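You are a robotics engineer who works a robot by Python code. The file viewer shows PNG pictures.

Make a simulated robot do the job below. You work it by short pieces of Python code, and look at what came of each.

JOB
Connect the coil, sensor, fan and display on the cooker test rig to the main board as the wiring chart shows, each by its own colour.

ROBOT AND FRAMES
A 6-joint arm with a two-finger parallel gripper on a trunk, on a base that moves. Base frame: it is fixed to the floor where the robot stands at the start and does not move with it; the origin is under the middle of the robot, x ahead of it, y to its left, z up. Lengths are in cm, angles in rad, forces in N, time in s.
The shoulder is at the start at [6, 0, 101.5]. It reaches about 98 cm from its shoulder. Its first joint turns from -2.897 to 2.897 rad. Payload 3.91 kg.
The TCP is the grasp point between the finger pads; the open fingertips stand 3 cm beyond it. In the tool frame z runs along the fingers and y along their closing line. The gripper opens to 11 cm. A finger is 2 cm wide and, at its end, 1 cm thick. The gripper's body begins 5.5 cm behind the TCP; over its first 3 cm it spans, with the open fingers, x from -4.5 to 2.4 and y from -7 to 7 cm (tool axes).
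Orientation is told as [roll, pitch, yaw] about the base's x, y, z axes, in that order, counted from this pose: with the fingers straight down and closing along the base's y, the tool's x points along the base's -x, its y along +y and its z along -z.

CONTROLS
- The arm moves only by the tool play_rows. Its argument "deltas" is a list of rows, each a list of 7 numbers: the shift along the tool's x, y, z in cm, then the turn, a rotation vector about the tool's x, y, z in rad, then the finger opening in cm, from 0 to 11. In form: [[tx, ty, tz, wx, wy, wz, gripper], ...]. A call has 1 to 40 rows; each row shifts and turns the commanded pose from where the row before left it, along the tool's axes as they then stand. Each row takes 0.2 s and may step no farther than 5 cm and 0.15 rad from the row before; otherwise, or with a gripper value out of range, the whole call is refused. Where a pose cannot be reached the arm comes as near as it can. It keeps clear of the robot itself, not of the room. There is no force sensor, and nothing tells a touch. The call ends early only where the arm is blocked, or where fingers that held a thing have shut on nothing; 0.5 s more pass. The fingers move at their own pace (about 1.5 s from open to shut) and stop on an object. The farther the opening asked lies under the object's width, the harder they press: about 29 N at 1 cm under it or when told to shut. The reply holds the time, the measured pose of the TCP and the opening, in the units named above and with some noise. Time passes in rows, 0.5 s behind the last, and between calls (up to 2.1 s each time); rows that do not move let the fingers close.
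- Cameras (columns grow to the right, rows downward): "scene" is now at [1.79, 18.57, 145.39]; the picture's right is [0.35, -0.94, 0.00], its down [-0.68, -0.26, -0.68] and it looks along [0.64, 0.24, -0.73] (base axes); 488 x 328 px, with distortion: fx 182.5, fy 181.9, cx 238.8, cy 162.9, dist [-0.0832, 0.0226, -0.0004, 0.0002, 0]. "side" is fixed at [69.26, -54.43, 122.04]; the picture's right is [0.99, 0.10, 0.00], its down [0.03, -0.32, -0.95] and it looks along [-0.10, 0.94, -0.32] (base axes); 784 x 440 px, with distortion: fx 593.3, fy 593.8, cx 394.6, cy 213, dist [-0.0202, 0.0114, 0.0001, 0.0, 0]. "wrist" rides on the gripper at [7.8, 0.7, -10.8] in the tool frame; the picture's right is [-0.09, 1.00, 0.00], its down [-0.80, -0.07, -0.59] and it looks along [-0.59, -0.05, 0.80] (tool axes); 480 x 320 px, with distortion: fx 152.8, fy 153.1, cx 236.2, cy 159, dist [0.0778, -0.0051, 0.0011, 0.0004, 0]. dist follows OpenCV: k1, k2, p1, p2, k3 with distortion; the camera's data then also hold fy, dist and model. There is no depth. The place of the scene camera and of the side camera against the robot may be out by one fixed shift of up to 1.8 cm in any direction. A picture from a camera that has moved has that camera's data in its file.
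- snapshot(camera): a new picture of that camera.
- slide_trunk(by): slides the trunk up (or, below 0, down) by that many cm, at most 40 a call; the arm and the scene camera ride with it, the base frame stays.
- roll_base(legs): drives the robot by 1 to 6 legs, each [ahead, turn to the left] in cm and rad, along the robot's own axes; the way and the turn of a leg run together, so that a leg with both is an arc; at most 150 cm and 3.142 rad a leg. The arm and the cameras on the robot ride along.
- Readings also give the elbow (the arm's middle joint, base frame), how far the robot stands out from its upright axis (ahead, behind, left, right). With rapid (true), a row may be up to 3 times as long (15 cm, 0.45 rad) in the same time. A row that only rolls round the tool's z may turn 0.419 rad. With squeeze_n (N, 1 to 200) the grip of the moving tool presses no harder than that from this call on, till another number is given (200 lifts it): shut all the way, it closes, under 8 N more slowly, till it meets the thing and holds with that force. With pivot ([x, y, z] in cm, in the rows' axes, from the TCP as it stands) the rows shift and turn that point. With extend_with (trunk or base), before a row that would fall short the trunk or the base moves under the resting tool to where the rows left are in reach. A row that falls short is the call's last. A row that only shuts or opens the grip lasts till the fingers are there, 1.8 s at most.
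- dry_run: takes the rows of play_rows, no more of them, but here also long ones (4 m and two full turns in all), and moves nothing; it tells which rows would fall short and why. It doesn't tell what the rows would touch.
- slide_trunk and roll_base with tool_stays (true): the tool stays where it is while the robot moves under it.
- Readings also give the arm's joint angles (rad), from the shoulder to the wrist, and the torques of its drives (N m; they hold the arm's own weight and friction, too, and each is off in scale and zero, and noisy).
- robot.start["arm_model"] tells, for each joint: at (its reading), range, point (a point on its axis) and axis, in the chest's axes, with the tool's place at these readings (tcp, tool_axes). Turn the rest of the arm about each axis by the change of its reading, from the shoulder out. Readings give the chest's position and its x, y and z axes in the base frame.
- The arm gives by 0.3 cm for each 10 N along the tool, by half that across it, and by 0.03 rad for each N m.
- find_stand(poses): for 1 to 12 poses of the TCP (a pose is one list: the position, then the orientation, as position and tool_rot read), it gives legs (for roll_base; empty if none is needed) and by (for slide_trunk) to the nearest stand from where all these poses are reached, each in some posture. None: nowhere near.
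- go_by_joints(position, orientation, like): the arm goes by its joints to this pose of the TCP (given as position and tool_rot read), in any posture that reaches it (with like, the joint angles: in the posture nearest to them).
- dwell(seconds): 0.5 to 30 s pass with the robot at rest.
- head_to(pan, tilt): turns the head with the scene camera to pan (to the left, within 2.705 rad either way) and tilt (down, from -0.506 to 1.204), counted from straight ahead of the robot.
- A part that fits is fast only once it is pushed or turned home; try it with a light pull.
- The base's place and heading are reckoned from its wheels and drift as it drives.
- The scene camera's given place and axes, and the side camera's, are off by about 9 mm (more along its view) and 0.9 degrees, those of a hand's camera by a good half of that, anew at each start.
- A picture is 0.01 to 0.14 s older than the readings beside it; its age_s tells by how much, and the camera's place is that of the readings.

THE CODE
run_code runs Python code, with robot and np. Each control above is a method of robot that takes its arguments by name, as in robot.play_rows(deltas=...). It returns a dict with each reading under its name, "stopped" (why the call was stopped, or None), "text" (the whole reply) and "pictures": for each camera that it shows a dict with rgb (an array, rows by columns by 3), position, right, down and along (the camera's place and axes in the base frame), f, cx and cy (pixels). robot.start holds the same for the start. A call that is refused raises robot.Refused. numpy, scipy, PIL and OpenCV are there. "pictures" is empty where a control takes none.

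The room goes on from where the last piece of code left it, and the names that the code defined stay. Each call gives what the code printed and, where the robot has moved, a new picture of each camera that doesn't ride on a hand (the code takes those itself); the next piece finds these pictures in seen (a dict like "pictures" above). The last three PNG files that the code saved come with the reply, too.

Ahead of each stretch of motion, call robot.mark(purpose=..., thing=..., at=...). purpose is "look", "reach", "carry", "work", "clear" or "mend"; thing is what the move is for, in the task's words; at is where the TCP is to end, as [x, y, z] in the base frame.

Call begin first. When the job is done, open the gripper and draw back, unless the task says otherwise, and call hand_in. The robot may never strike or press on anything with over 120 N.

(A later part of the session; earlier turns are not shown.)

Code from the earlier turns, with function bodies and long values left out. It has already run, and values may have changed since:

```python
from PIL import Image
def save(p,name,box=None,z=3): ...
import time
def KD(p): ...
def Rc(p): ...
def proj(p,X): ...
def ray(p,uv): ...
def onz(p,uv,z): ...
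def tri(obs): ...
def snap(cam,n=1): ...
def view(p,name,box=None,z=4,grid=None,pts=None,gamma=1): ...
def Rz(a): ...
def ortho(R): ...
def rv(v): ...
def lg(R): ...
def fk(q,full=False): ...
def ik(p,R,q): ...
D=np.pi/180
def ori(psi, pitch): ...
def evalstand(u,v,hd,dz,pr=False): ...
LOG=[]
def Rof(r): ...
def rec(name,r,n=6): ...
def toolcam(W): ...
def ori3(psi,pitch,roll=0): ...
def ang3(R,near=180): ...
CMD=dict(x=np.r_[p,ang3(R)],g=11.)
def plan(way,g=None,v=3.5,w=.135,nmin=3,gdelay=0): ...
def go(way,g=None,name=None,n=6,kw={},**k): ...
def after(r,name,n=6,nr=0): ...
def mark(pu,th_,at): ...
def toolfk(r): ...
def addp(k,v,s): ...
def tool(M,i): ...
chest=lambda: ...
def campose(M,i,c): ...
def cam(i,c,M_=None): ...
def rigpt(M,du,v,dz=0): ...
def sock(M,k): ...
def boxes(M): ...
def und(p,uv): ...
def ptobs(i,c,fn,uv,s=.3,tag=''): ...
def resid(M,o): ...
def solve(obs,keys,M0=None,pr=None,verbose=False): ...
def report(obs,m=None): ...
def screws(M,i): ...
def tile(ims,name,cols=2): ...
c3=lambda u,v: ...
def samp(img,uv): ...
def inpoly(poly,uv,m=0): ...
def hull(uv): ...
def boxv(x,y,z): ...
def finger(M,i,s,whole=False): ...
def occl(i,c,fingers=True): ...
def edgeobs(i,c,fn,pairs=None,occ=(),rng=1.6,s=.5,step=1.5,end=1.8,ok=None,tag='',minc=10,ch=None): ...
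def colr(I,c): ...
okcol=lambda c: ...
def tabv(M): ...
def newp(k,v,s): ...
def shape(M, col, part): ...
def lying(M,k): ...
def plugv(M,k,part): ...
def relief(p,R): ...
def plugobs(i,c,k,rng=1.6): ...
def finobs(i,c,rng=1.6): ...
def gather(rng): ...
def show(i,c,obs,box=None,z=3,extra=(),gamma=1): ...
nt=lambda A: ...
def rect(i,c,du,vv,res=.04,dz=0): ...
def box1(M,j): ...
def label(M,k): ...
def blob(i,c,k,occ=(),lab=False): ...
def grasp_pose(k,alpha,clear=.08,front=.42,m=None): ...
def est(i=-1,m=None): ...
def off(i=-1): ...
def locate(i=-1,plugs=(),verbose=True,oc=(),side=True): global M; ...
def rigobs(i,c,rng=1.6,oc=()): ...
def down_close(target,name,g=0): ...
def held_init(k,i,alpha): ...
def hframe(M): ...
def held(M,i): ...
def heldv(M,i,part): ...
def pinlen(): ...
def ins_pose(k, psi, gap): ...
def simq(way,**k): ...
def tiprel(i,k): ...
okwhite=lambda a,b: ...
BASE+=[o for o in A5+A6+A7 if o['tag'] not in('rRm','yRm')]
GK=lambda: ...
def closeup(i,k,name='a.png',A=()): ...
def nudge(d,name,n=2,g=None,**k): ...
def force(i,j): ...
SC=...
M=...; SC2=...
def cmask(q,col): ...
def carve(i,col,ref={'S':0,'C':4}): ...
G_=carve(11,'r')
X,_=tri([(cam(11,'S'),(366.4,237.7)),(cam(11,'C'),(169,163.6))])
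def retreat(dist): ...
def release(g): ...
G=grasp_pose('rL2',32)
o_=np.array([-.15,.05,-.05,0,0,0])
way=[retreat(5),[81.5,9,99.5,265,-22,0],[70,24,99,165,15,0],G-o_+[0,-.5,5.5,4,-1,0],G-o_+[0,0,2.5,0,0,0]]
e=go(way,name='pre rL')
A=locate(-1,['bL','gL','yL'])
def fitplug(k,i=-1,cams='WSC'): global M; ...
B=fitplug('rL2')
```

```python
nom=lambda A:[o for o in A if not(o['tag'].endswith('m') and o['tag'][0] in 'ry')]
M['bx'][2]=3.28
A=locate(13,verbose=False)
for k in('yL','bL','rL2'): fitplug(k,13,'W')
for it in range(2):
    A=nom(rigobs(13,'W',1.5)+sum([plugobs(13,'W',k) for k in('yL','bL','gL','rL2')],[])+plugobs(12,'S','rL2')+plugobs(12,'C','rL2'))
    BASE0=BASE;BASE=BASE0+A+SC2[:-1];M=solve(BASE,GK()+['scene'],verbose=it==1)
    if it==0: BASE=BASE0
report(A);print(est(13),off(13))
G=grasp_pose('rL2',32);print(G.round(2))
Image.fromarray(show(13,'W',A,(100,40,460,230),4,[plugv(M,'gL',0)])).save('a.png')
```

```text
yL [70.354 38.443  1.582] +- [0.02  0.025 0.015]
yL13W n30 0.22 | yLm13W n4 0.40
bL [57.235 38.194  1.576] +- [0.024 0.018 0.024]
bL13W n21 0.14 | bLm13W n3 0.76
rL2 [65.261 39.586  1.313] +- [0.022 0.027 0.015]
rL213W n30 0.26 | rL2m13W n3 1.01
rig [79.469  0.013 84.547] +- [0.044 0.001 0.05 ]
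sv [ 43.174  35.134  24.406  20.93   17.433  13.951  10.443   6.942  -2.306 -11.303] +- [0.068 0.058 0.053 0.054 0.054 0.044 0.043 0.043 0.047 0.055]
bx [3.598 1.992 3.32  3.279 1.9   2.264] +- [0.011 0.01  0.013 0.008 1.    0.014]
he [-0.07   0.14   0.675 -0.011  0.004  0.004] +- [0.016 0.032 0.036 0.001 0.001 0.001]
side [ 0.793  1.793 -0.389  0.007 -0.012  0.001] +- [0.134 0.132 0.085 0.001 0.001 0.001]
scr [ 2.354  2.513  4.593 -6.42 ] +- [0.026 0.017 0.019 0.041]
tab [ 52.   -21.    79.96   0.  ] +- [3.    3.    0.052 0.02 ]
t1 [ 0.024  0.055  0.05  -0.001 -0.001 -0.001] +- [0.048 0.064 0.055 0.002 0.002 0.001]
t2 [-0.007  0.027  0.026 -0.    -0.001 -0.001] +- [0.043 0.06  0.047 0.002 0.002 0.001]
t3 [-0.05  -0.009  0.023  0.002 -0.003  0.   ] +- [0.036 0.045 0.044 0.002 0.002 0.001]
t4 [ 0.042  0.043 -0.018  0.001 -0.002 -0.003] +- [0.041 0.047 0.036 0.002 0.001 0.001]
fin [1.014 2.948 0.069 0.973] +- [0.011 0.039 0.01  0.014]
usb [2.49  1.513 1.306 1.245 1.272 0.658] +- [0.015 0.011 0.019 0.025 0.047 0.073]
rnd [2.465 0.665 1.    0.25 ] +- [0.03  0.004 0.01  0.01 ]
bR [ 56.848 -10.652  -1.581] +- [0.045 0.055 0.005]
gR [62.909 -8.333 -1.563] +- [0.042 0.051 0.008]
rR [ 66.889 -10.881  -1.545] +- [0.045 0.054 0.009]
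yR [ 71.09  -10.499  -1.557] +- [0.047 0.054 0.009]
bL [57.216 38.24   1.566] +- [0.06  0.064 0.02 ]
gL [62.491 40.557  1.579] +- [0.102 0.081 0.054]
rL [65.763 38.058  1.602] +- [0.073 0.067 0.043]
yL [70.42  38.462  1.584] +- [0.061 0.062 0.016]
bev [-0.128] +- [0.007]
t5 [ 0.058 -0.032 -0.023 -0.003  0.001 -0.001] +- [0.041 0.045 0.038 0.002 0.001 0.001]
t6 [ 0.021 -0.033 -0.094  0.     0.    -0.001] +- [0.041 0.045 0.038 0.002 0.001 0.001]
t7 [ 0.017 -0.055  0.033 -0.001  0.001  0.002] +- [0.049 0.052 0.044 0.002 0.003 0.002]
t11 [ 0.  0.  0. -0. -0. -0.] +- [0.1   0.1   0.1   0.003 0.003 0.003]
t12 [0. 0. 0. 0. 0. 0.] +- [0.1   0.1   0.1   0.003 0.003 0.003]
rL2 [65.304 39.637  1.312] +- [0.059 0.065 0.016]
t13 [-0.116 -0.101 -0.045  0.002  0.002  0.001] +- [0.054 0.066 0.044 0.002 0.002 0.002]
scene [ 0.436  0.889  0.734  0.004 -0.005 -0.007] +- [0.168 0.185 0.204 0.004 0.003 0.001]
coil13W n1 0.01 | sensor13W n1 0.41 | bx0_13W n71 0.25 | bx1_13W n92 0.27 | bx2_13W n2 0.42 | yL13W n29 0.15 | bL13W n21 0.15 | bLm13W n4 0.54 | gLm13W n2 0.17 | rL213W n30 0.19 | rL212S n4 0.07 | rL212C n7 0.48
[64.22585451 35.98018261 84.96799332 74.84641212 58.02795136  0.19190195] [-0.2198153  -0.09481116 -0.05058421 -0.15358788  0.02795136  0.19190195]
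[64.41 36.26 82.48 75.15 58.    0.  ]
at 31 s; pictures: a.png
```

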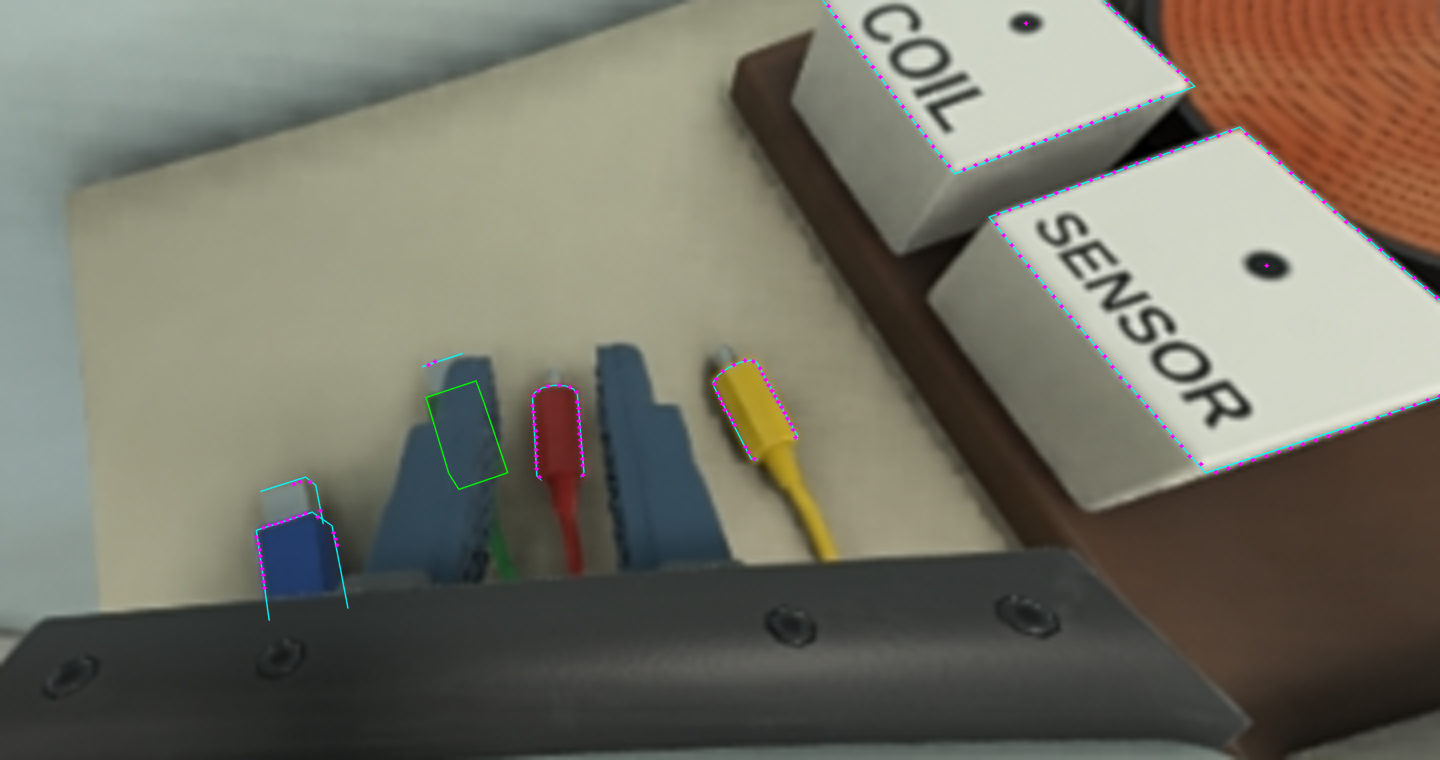

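```python
a=M['rL2'][2];al=np.array([np.cos(a),np.sin(a),0]);la=np.array([-np.sin(a),np.cos(a),0])
T1=G[:3]-1.67*al-.70*la+[0,0,.22]
e=nudge(T1-est()[:3],'neck rL',n=4)
A=locate(-1,['bL','yL','rL2']);print((T1-est()[:3]).round(2),force(-1,-2))
i=len(LOG)-1
Image.fromarray(show(i,'W',A,(160,70,330,195),8,[plugv(M,'gL',0)],gamma=.7)).save('a.png')
```

```text
14 neck rL rows 4 t 31.9 cmd [64.88 34.56 82.75 75.   58.    0.  ] | cam-cmd [-0.06 -0.16 -0.09] [-0.32 -0.01 -0.15] | read-cmd [-0.13  0.07  0.05] open 2.36
   q [-0.504, 0.265, 0.0, 2.124, 1.7, 0.646, 0.925] tau [0.13, -14.8, 0.14, -7.81, 0.46, 0.74, -0.02] trunk [-23.0, 38.0]
t14 [-0.107  0.022 -0.056  0.002  0.004  0.001] +- [0.009 0.01  0.009 0.001 0.001 0.001]
coil14W n1 0.29 | sensor14W n1 0.09 | bx0_14W n51 0.24 | bx1_14W n80 0.35 | bL14W n43 0.12 | bLm14W n10 0.27 | yL14W n30 0.13 | yLm14W n7 0.84 | rL214W n23 0.26 | rL2m14W n2 1.05
est [64.58 34.62 82.69 74.81 58.05  0.22] off [-0.3   0.06 -0.06 -0.19  0.05  0.22]
[ 0.08 -0.15  0.01] [ 1.9  2.3 -1.5]
at 32 s; pictures: scene, side, a.png
```

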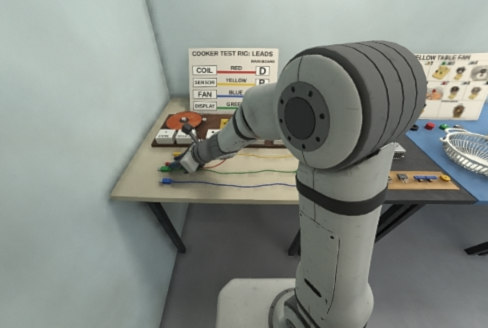

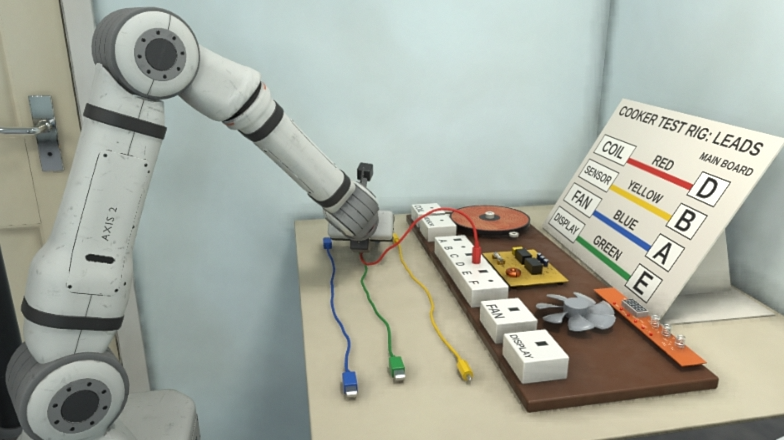

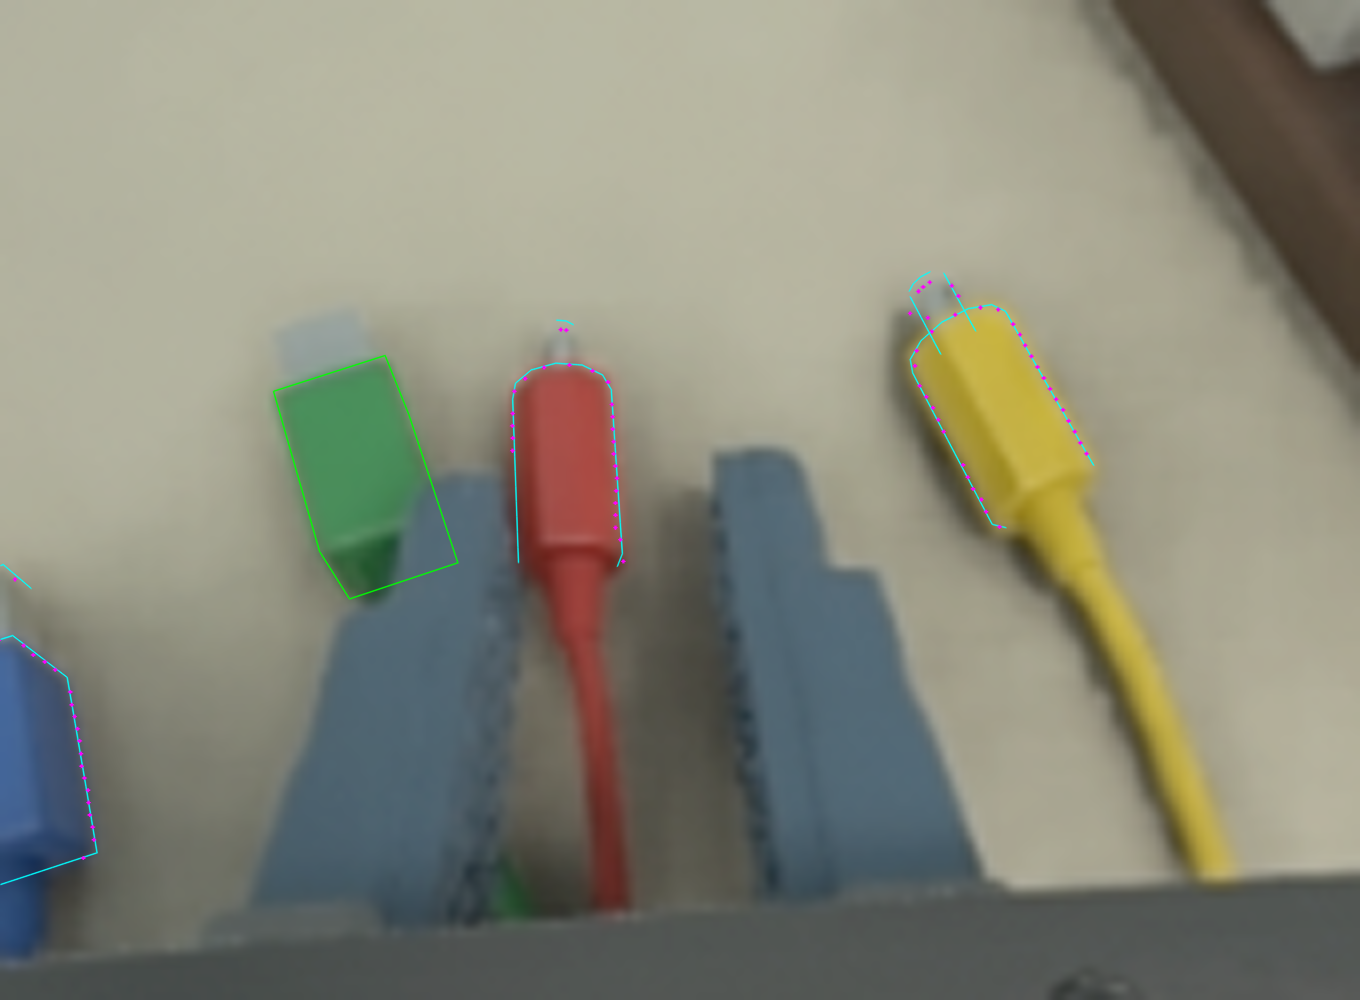

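```python
x=CMD['x'];mark('work','ease red plug away from green plug',est()[:3]-.4*la)
e=go([x+np.r_[-1.1*la,0,0,0],x+np.r_[-.45*la,0,0,0]],name='eased',nmin=6)
A=locate(-1,['bL','yL']);i=len(LOG)-1
newp('rL3',M['rL2']+[.7,-.15,.05],[.5,.5,.2]);B=fitplug('rL3',-1,'W');fitplug('gL',-1,'W')
Image.fromarray(show(i,'W',A+B,(160,70,330,195),8,[plugv(M,'gL',0)],gamma=.7)).save('a.png')
```

```text
15 eased rows 6 t 33.5 cmd [65.31 34.45 82.75 75.   58.    0.  ] | cam-cmd [-0.21  0.03 -0.04] [-0.17 -0.09 -0.01] | read-cmd [-0.18  0.14 -0.04] open 2.36
   q [-0.499, 0.272, 0.0, 2.112, 1.691, 0.649, 0.932] tau [-0.64, -14.72, 0.07, -7.53, 0.55, 0.55, -0.03] trunk [-23.0, 38.0]
t15 [-0.14  -0.068 -0.141  0.001  0.004  0.001] +- [0.01  0.01  0.009 0.001 0.001 0.001]
coil15W n1 0.27 | sensor15W n1 0.08 | bx0_15W n51 0.25 | bx1_15W n84 0.36 | bL15W n44 0.14 | bLm15W n5 0.26 | yL15W n30 0.11 | yLm15W n8 0.69
est [65.   34.54 82.66 74.78 58.06  0.17] off [-0.32  0.1  -0.09 -0.22  0.06  0.17]
rL3 [65.874 39.861  1.294] +- [0.019 0.032 0.014]
rL315W n21 0.28 | rL3m15W n8 0.70
gL [62.46  40.558  1.582] +- [0.018 0.019 0.013]
gL15W n31 0.14 | gLm15W n4 0.17
at 34 s; pictures: scene, side, a.png
```

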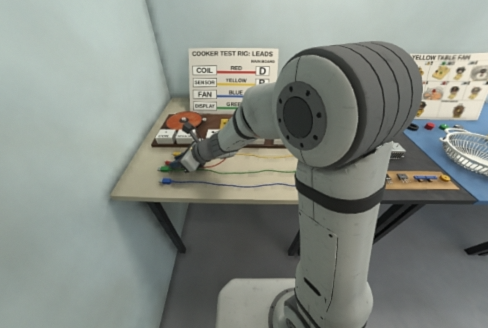

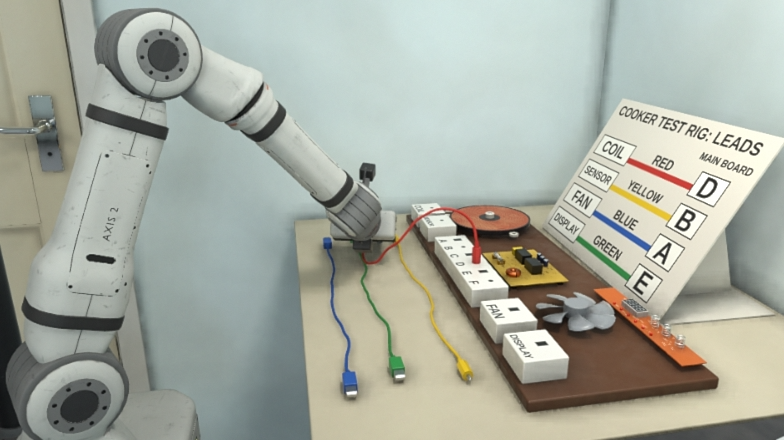

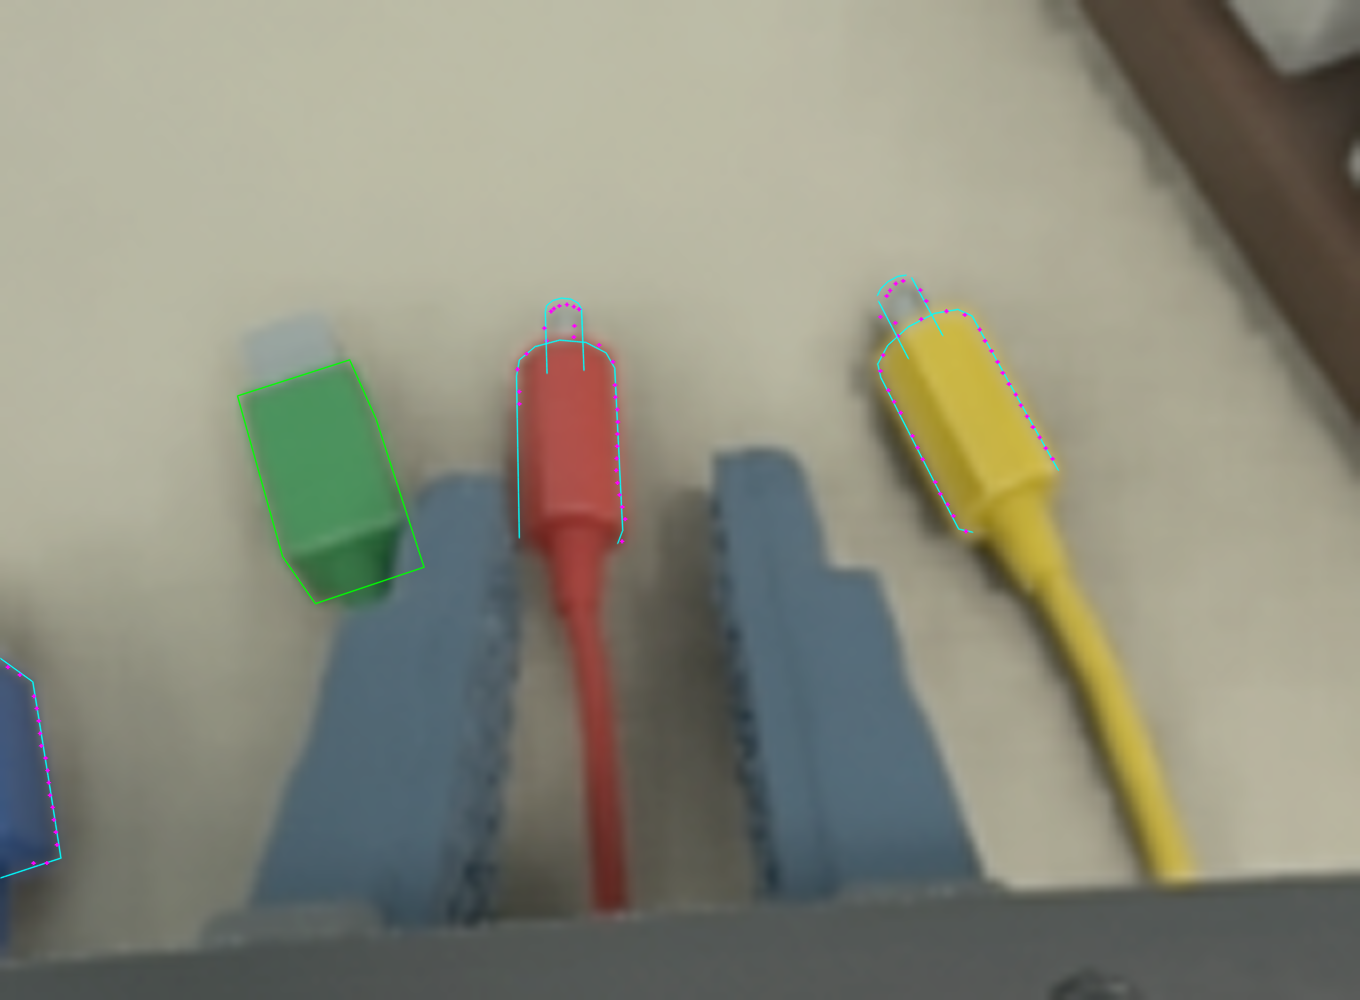

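```python
G=grasp_pose('rL3',32,clear=.06);a=M['rL3'][2];al=np.array([np.cos(a),np.sin(a),0]);la=np.array([-np.sin(a),np.cos(a),0])
print('green corner lateral',((plugv(M,'gL',0)-lying(M,'rL3')[0])@la).min(),'finger inner',((finger(M,15,-1)-lying(M,'rL3')[0])@la).round(2))
d=G[:3]-.3*la-est()[:3];print(d@al,d@la,d[2])
x=CMD['x'];mark('reach','red lead, left plug',G)
rows,P=plan([x+np.r_[(d@la)*la+.35*al,0,0,0],x+np.r_[d,0,0,0]],nmin=5);rows+=[[0]*7]
r=robot.play_rows(deltas=rows);CMD['x']=P[-1].copy();CMD['g']=0;print(r['stopped'])
e=after(r,'grip rL');A=locate(-1,['bL','yL','gL']);i=len(LOG)-1
held_init('rL3',i,32)
Image.fromarray(show(i,'W',A,(180,95,300,195),10,[heldv(M,i,0),heldv(M,i,1)],gamma=.7)).save('a.png')
```

```text
green corner lateral 2.0425669638677864 finger inner [0.64 0.67 1.62 1.64 0.65 0.68 1.62 1.65]
1.8613023096051824 0.3054161556084733 -0.20392792407655236
None
16 grip rL rows 0 t 35.6 cmd [65.53 36.32 82.54 75.   58.    0.  ] | cam-cmd [-0.19 -0.18  0.01] [-0.24 -0.17 -0.15] | read-cmd [-0.25  0.15  0.16] open 1.29
   q [-0.534, 0.297, 0.0, 2.08, 1.709, 0.625, 0.941] tau [0.15, -14.84, 0.06, -8.05, 0.42, 0.63, 0.0] trunk [-23.0, 38.0]
t16 [-0.1   -0.108 -0.084 -0.     0.003  0.001] +- [0.008 0.009 0.008 0.001 0.001 0.001]
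coil16W n1 0.12 | sensor16W n1 0.34 | bx0_16W n70 0.22 | bx1_16W n71 0.21 | bL16W n30 0.18 | bLm16W n10 0.18 | yL16W n31 0.14 | yLm16W n6 0.72 | gL16W n27 0.15 | gLm16W n3 0.65
est [65.18 36.37 82.54 74.81 57.96  0.19] off [-0.34  0.05 -0.01 -0.19 -0.04  0.19]
h [0.248 0.    4.038 0.559 0.   ]
at 36 s; pictures: scene, side, a.png
```

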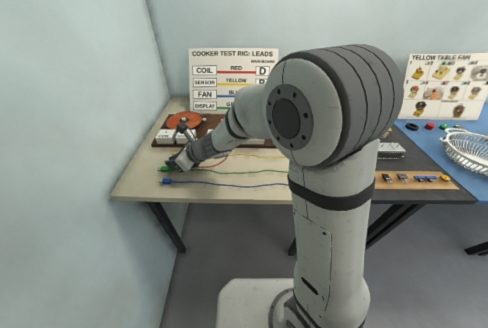

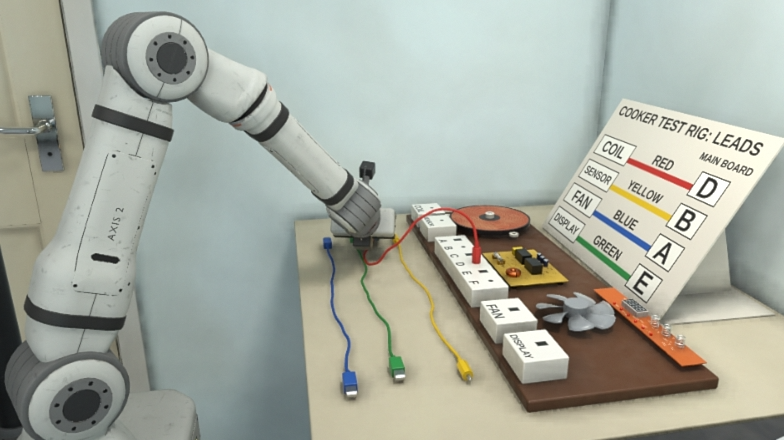

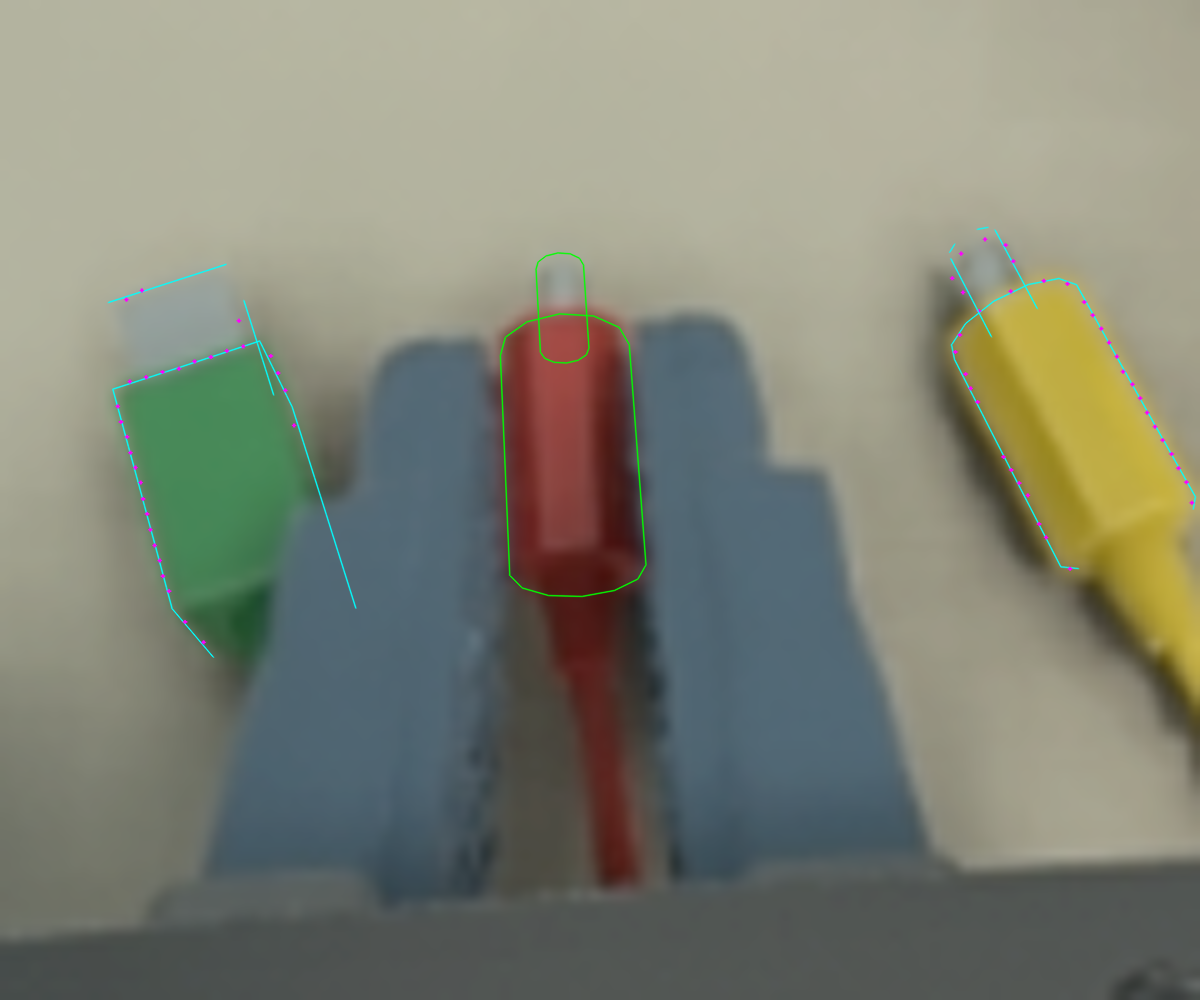

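```python
print('table left corner',onz(cam(13,'W'),(100+70/4,40+190/4),79.96).round(1))
T=ins_pose('coil',172,.7);print(T.round(2))
o_=np.array([-.28,0,0,0,0,0]);x=CMD['x']
way=[[x[0]+.3,x[1]+.3,x[2]+4,x[3]+1,54,0],[69,39.5,92.5,115,10,0],T+[-.5,0,2.2,-4,1,0]-o_,T-o_]
P=simq(way)
```

```text
table left corner [[51.6 53.8 80. ]]
[ 77.17  43.44  89.8  172.   -32.     0.  ]
rows 20 margin 0.43 min|q6| 0.61 max dq 0.34 max v 51.9 max u 80.2 min z 81.46 min z over rig 86.73 end q [-0.82  0.66  0.    1.08 -0.51  1.12  1.14]
at 36 s; pictures: none, as the robot has not moved
```

```python
T=ins_pose('coil',178,.7)
way=[[x[0]+.3,x[1]-.2,x[2]+4,x[3]+2,55,0],[69,37,92.5,125,12,0],T+[-.7,-.7,2.2,-3,1,0]-o_,T-o_]
P=simq(way)
mark('carry','red lead plug to coil socket',ins_pose('coil',178,-1))
e=go(way,name='over coil');A=locate(-1);print(tiprel(-1,'coil'));closeup(-1,'coil');Image.fromarray(show(len(LOG)-1,'W',A,(0,0,480,260),3)).save('b.png')
```

```text
rows 21 margin 0.49 min|q6| 0.62 max dq 0.3 max v 49.6 max u 79.9 min z 81.43 min z over rig 86.73 end q [-0.81  0.63  0.    1.14 -0.48  1.05  1.04]
17 over coil rows 21 t 40.3 cmd [ 77.43  43.24  89.8  178.   -32.     0.  ] | cam-cmd [-0.15 -0.    0.06] [ 0.04 -0.28 -0.21] | read-cmd [-0.06  0.13  0.09] open 1.28
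   q [-0.813, 0.625, 0.0, 1.141, -0.489, 1.042, 1.045] tau [0.26, -22.63, 0.03, -10.44, -0.38, -0.12, -0.06] trunk [-23.0, 38.0]
t17 [-0.195  0.007  0.014  0.002  0.    -0.   ] +- [0.027 0.016 0.025 0.001 0.002 0.001]
coil17W n1 0.40 | sensor17W n1 0.24 | A17W n1 0.15 | B17W n1 0.09 | bx0_17W n63 0.26 | bx1_17W n70 0.38 | bx2_17W n41 0.31 | fin17S n6 0.25 | fin17S n7 0.27
est [ 77.07  43.37  89.86 178.06 -32.25  -0.22] off [-0.36  0.13  0.05  0.06 -0.25 -0.22]
(array([-0.05963177,  0.15111259,  0.76196604]), array([ 0.0044783 ,  0.00373082, -0.99998301]))
at 41 s; pictures: scene, side, a.png, b.png
```

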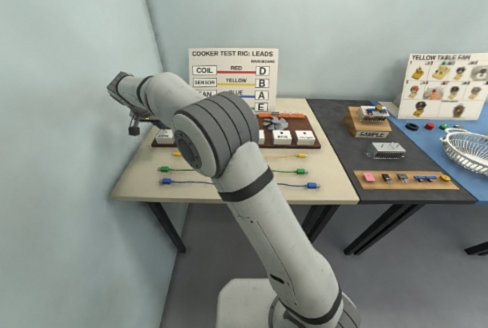

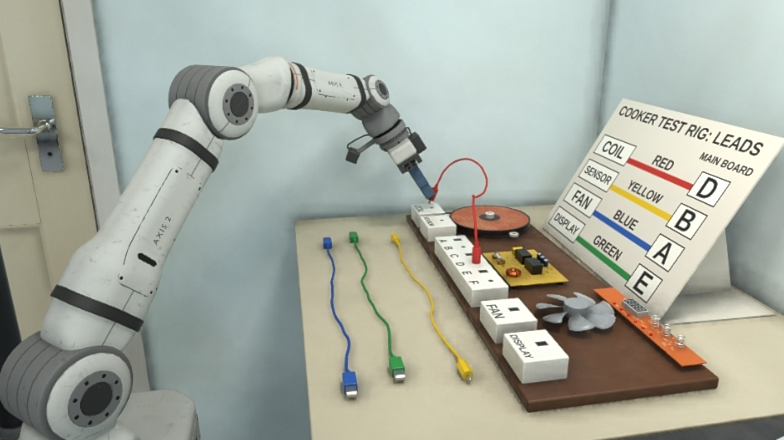

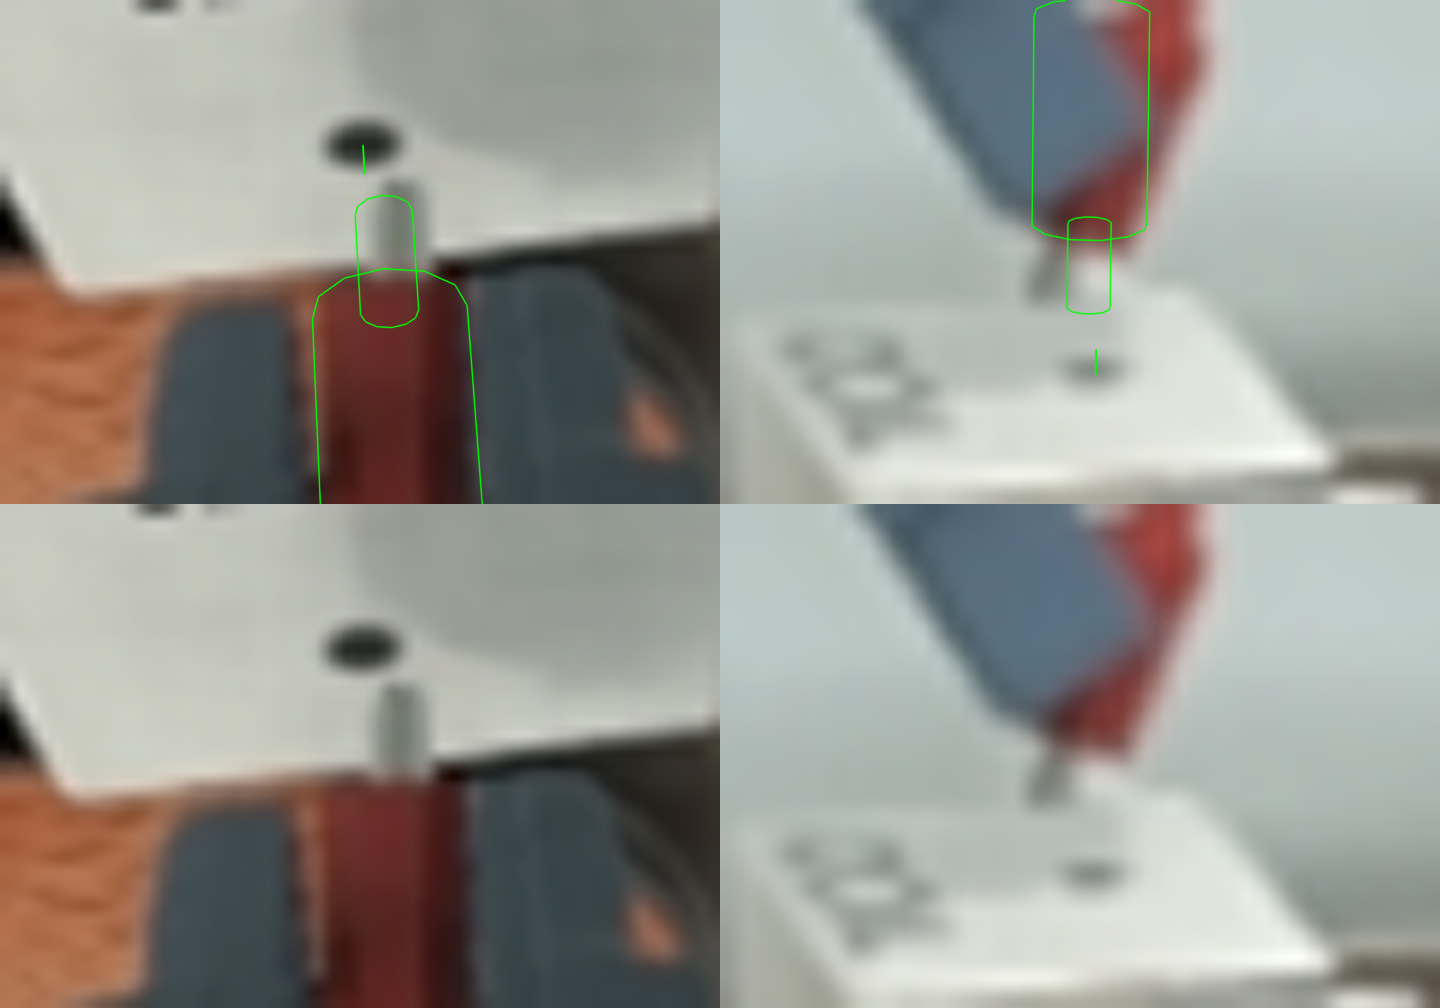

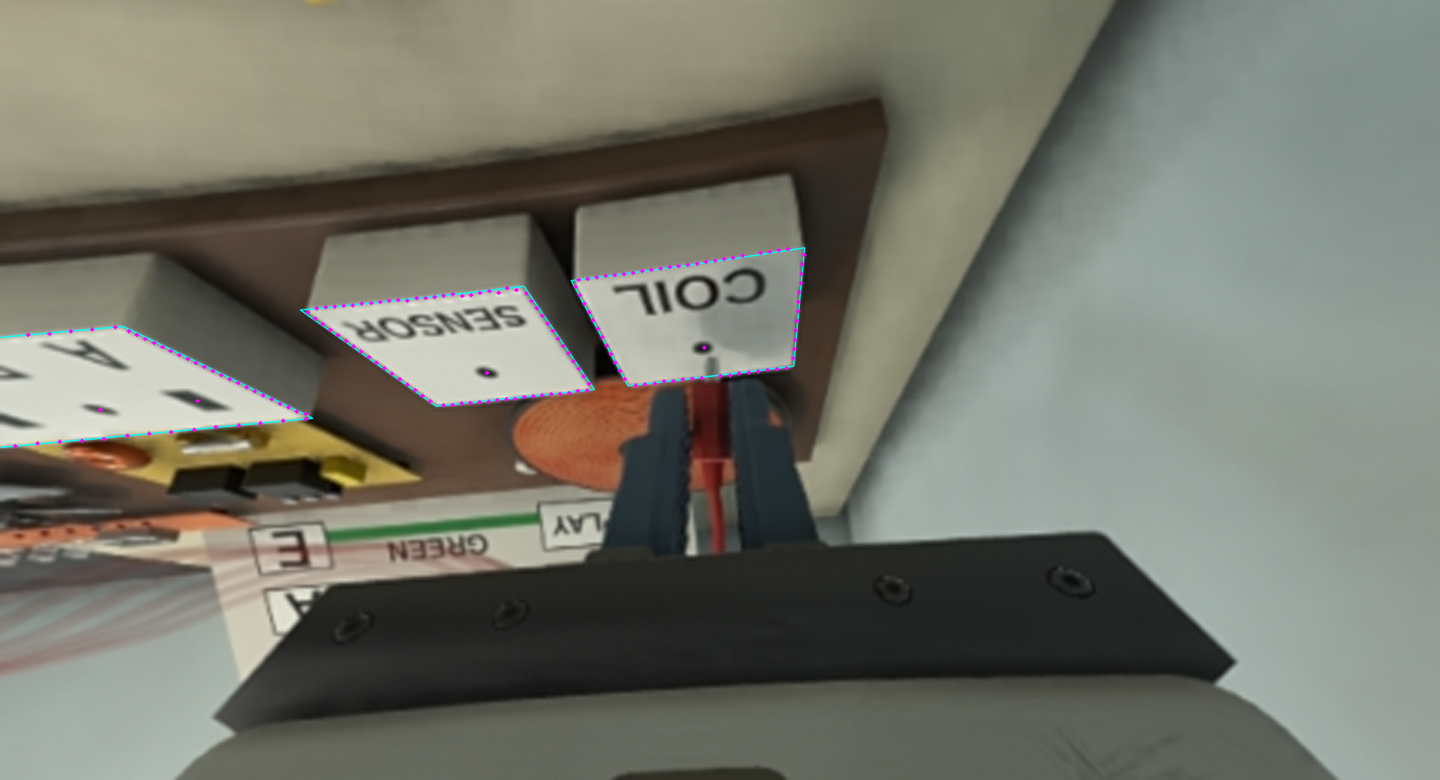

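```python
def relook(name):
    e=rec(name,LOG[-1]['r'],8);e['cmd']=CMD['x'].copy();return e
e=relook('over coil 2');A=locate(-1);closeup(-1,'coil');view(e['S'],'b.png',(405,165,465,215),20,5);view(e['W'],'c.png',(200,100,280,190),12,5,gamma=.6)
```

```text
t18 [-0.202  0.001  0.033  0.002  0.    -0.   ] +- [0.027 0.016 0.026 0.001 0.002 0.001]
coil18W n1 0.42 | sensor18W n1 0.24 | A18W n1 0.20 | B18W n1 0.09 | bx0_18W n63 0.26 | bx1_18W n69 0.37 | bx2_18W n40 0.30 | fin18S n6 0.25 | fin18S n7 0.28
est [ 77.06  43.36  89.87 178.04 -32.25  -0.23] off [-0.37  0.13  0.07  0.04 -0.25 -0.23]
at 41 s; pictures: a.png, b.png, c.png
```

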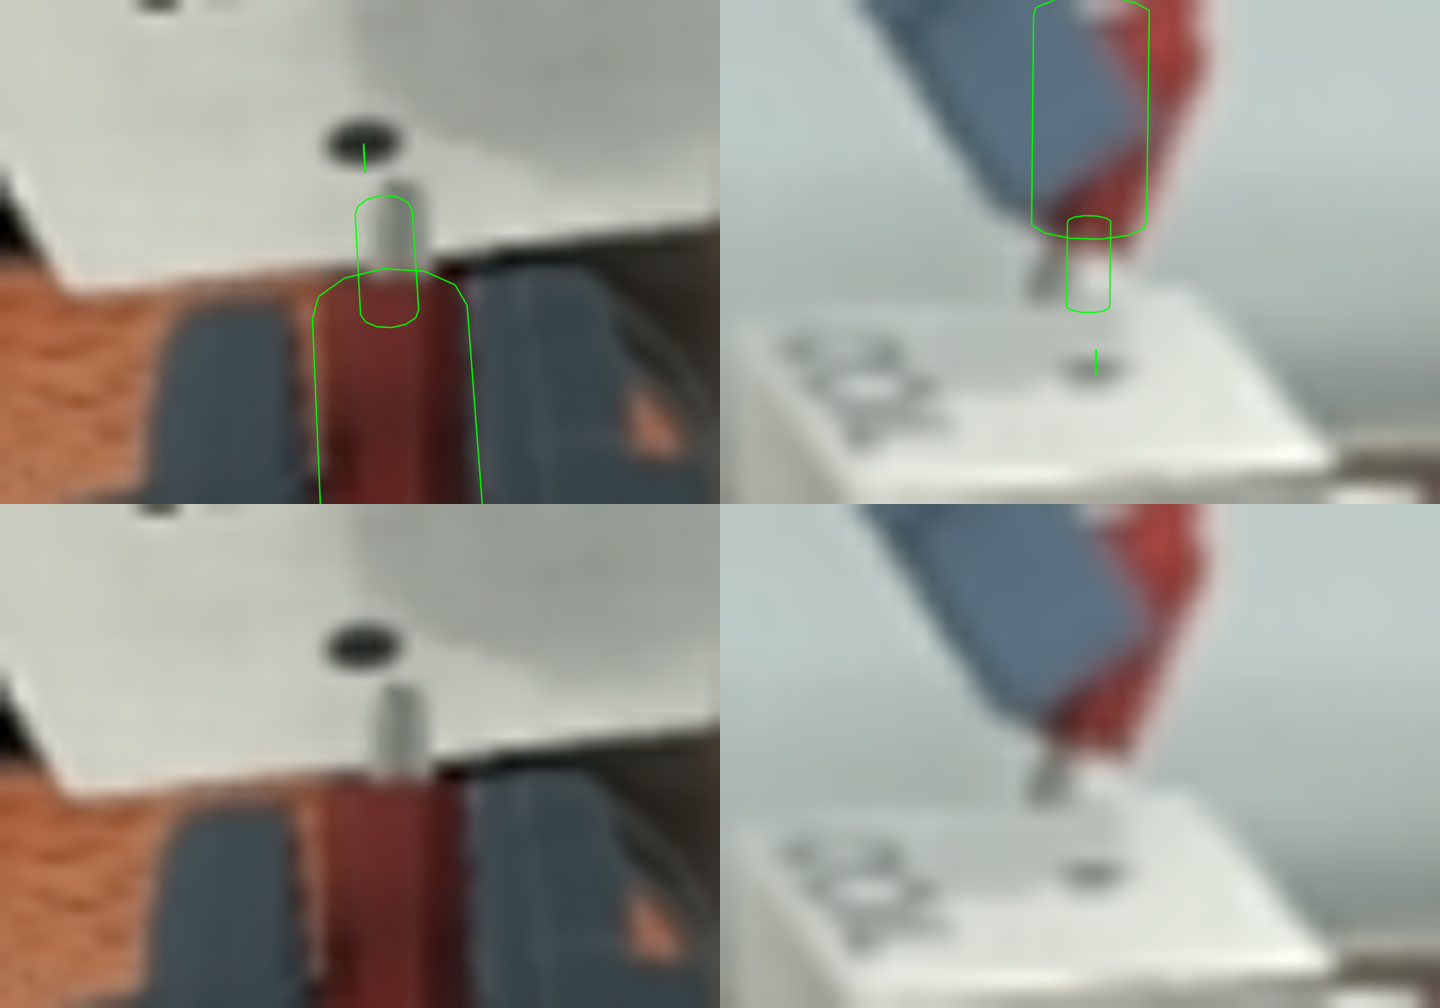

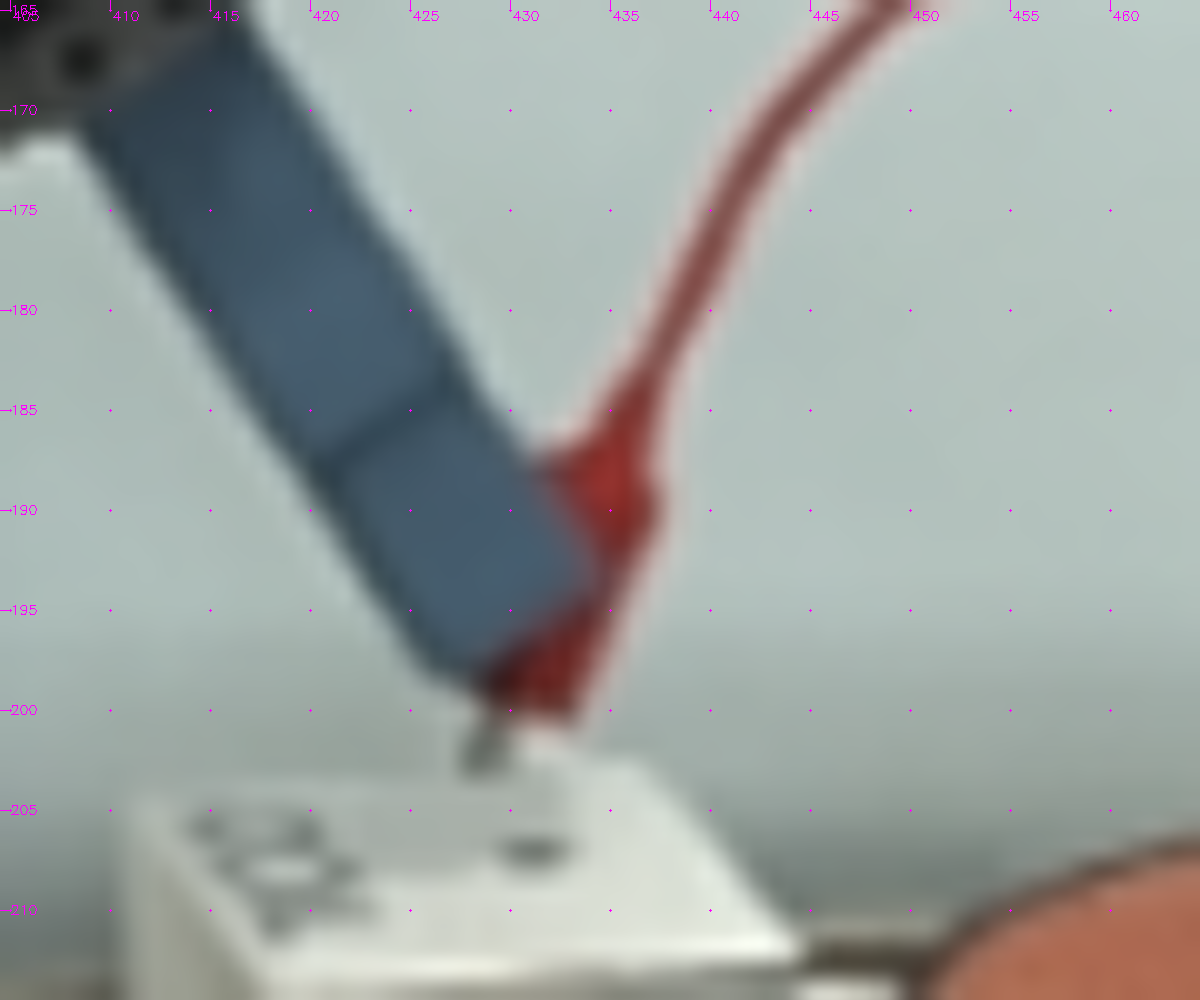

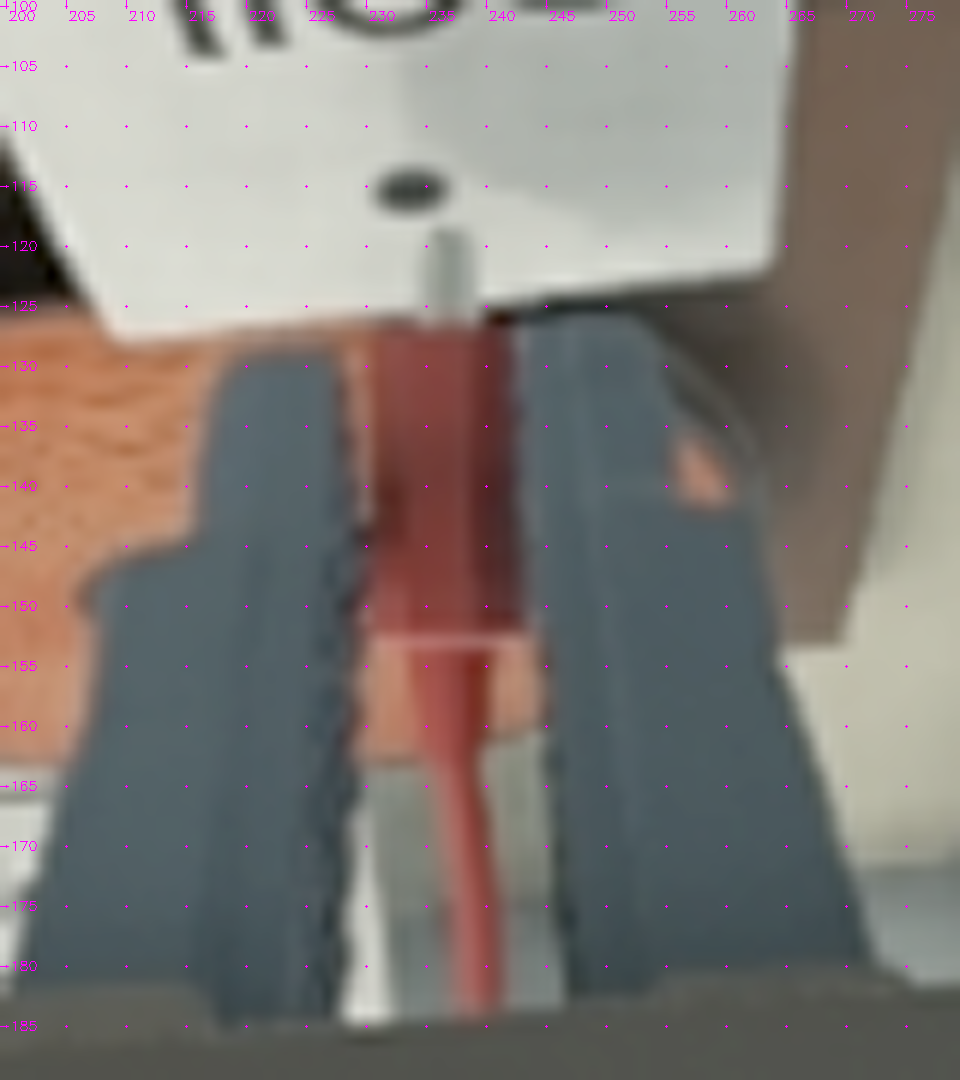

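```python
A15=nom(locate(15,['bL','yL','gL'],False));A18=locate(18,verbose=False)
BASE=BASE+A15+A18;t=time.time();M=solve(BASE,GK()+['scene']);print(time.time()-t)
for k in('rig','sv','he','tab','bev','t18','t15'):print(k,M[k].round(3))
report(A18);report([o for o in BASE if o['i']==0 and o['k']=='p'])
locate(16,['bL','yL','gL'],False);fitplug('rL3',15,'W');held_init('rL3',16,32);h_old=hframe(M)
def axpt(i,s): 
    def fn(M): p,R=held(M,i);return p+np.outer(np.atleast_1d(s),R[:,0])
    return fn
def lineobs(i,c,uv,s=.25):
    uv=np.array(uv,float);return dict(k='e',i=i,c=c,fn=axpt(i,[1,-3]),uv=uv,n=und(LOG[i][c],uv),a=np.zeros(len(uv),int),b=np.ones(len(uv),int),s=s,tag='ax')
loose=lambda:{'h':(M['h'].copy(),np.array([.5,.2,.5,.5,.2]))}
H=[ptobs(18,'W',axpt(18,[1,0,-2.48]),[(236.8,118.4),(236.6,127.3),(236.6,152.4)],.3,'w'),ptobs(18,'S',axpt(18,[1,-2.48]),[(428.2,203.4),(434.7,187.8)],.5,'s'),lineobs(18,'S',[(428.8,202),(436.1,185),(437.3,182.5)])]
M=solve(H,['h'],pr=loose(),verbose=True);report(H);print(M['h'][3:]/D,tiprel(18,'coil'))
h,Rh=hframe(M);s_=np.linalg.lstsq(np.c_[Rh[:,0],-h_old[1][:,0]][[0,2]],(h_old[0]-h)[[0,2]],rcond=None)[0];print('pivot s',s_,h+s_[0]*Rh[:,0],'finger corner behind face',(h-[1,0,3])@Rh[:,0])
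closeup(18,'coil')
```

```text
20.63232684135437
rig [79.502  0.012 84.568]
sv [ 43.161  35.155  24.405  20.904  17.424  13.939  10.431   6.928  -2.321 -11.32 ]
he [-0.055  0.143  0.669 -0.012  0.003  0.006]
tab [ 52.    -21.     79.972   0.   ]
bev [-0.124]
t18 [-0.109 -0.004  0.018  0.001 -0.001 -0.002]
t15 [-0.065 -0.03  -0.118  0.     0.003  0.001]
coil18W n1 0.43 | sensor18W n1 0.09 | A18W n1 0.13 | B18W n1 0.10 | bx0_18W n63 0.23 | bx1_18W n68 0.32 | bx2_18W n40 0.25 | fin18S n6 0.21 | fin18S n7 0.26
coil0S n1 0.10 | sensor0S n1 0.06 | A0S n1 0.07 | B0S n1 0.03 | C0S n1 0.04 | D0S n1 0.01 | E0S n1 0.02 | F0S n1 0.02 | fan0S n1 0.03 | disp0S n1 0.06
rL3 [65.961 39.891  1.288] +- [0.019 0.031 0.014]
rL315W n21 0.28 | rL3m15W n8 0.62
h [0.236 0.    4.04  0.559 0.   ]
h [ 0.427  0.092  3.966  0.93  -0.081] +- [0.027 0.019 0.036 0.014 0.012]
w18W n3 0.33 | s18S n2 0.27 | ax18S n3 0.05
[53.26376923 -4.62045945] (array([-0.59389757,  0.33453506,  0.78094075]), array([-0.35339589,  0.09532158, -0.93060472]))
pivot s [-0.55554863 -0.47712724] [-0.01647394  0.04766695  3.63487674] finger corner behind face 0.1259420062642424
at 41 s; pictures: a.png
```

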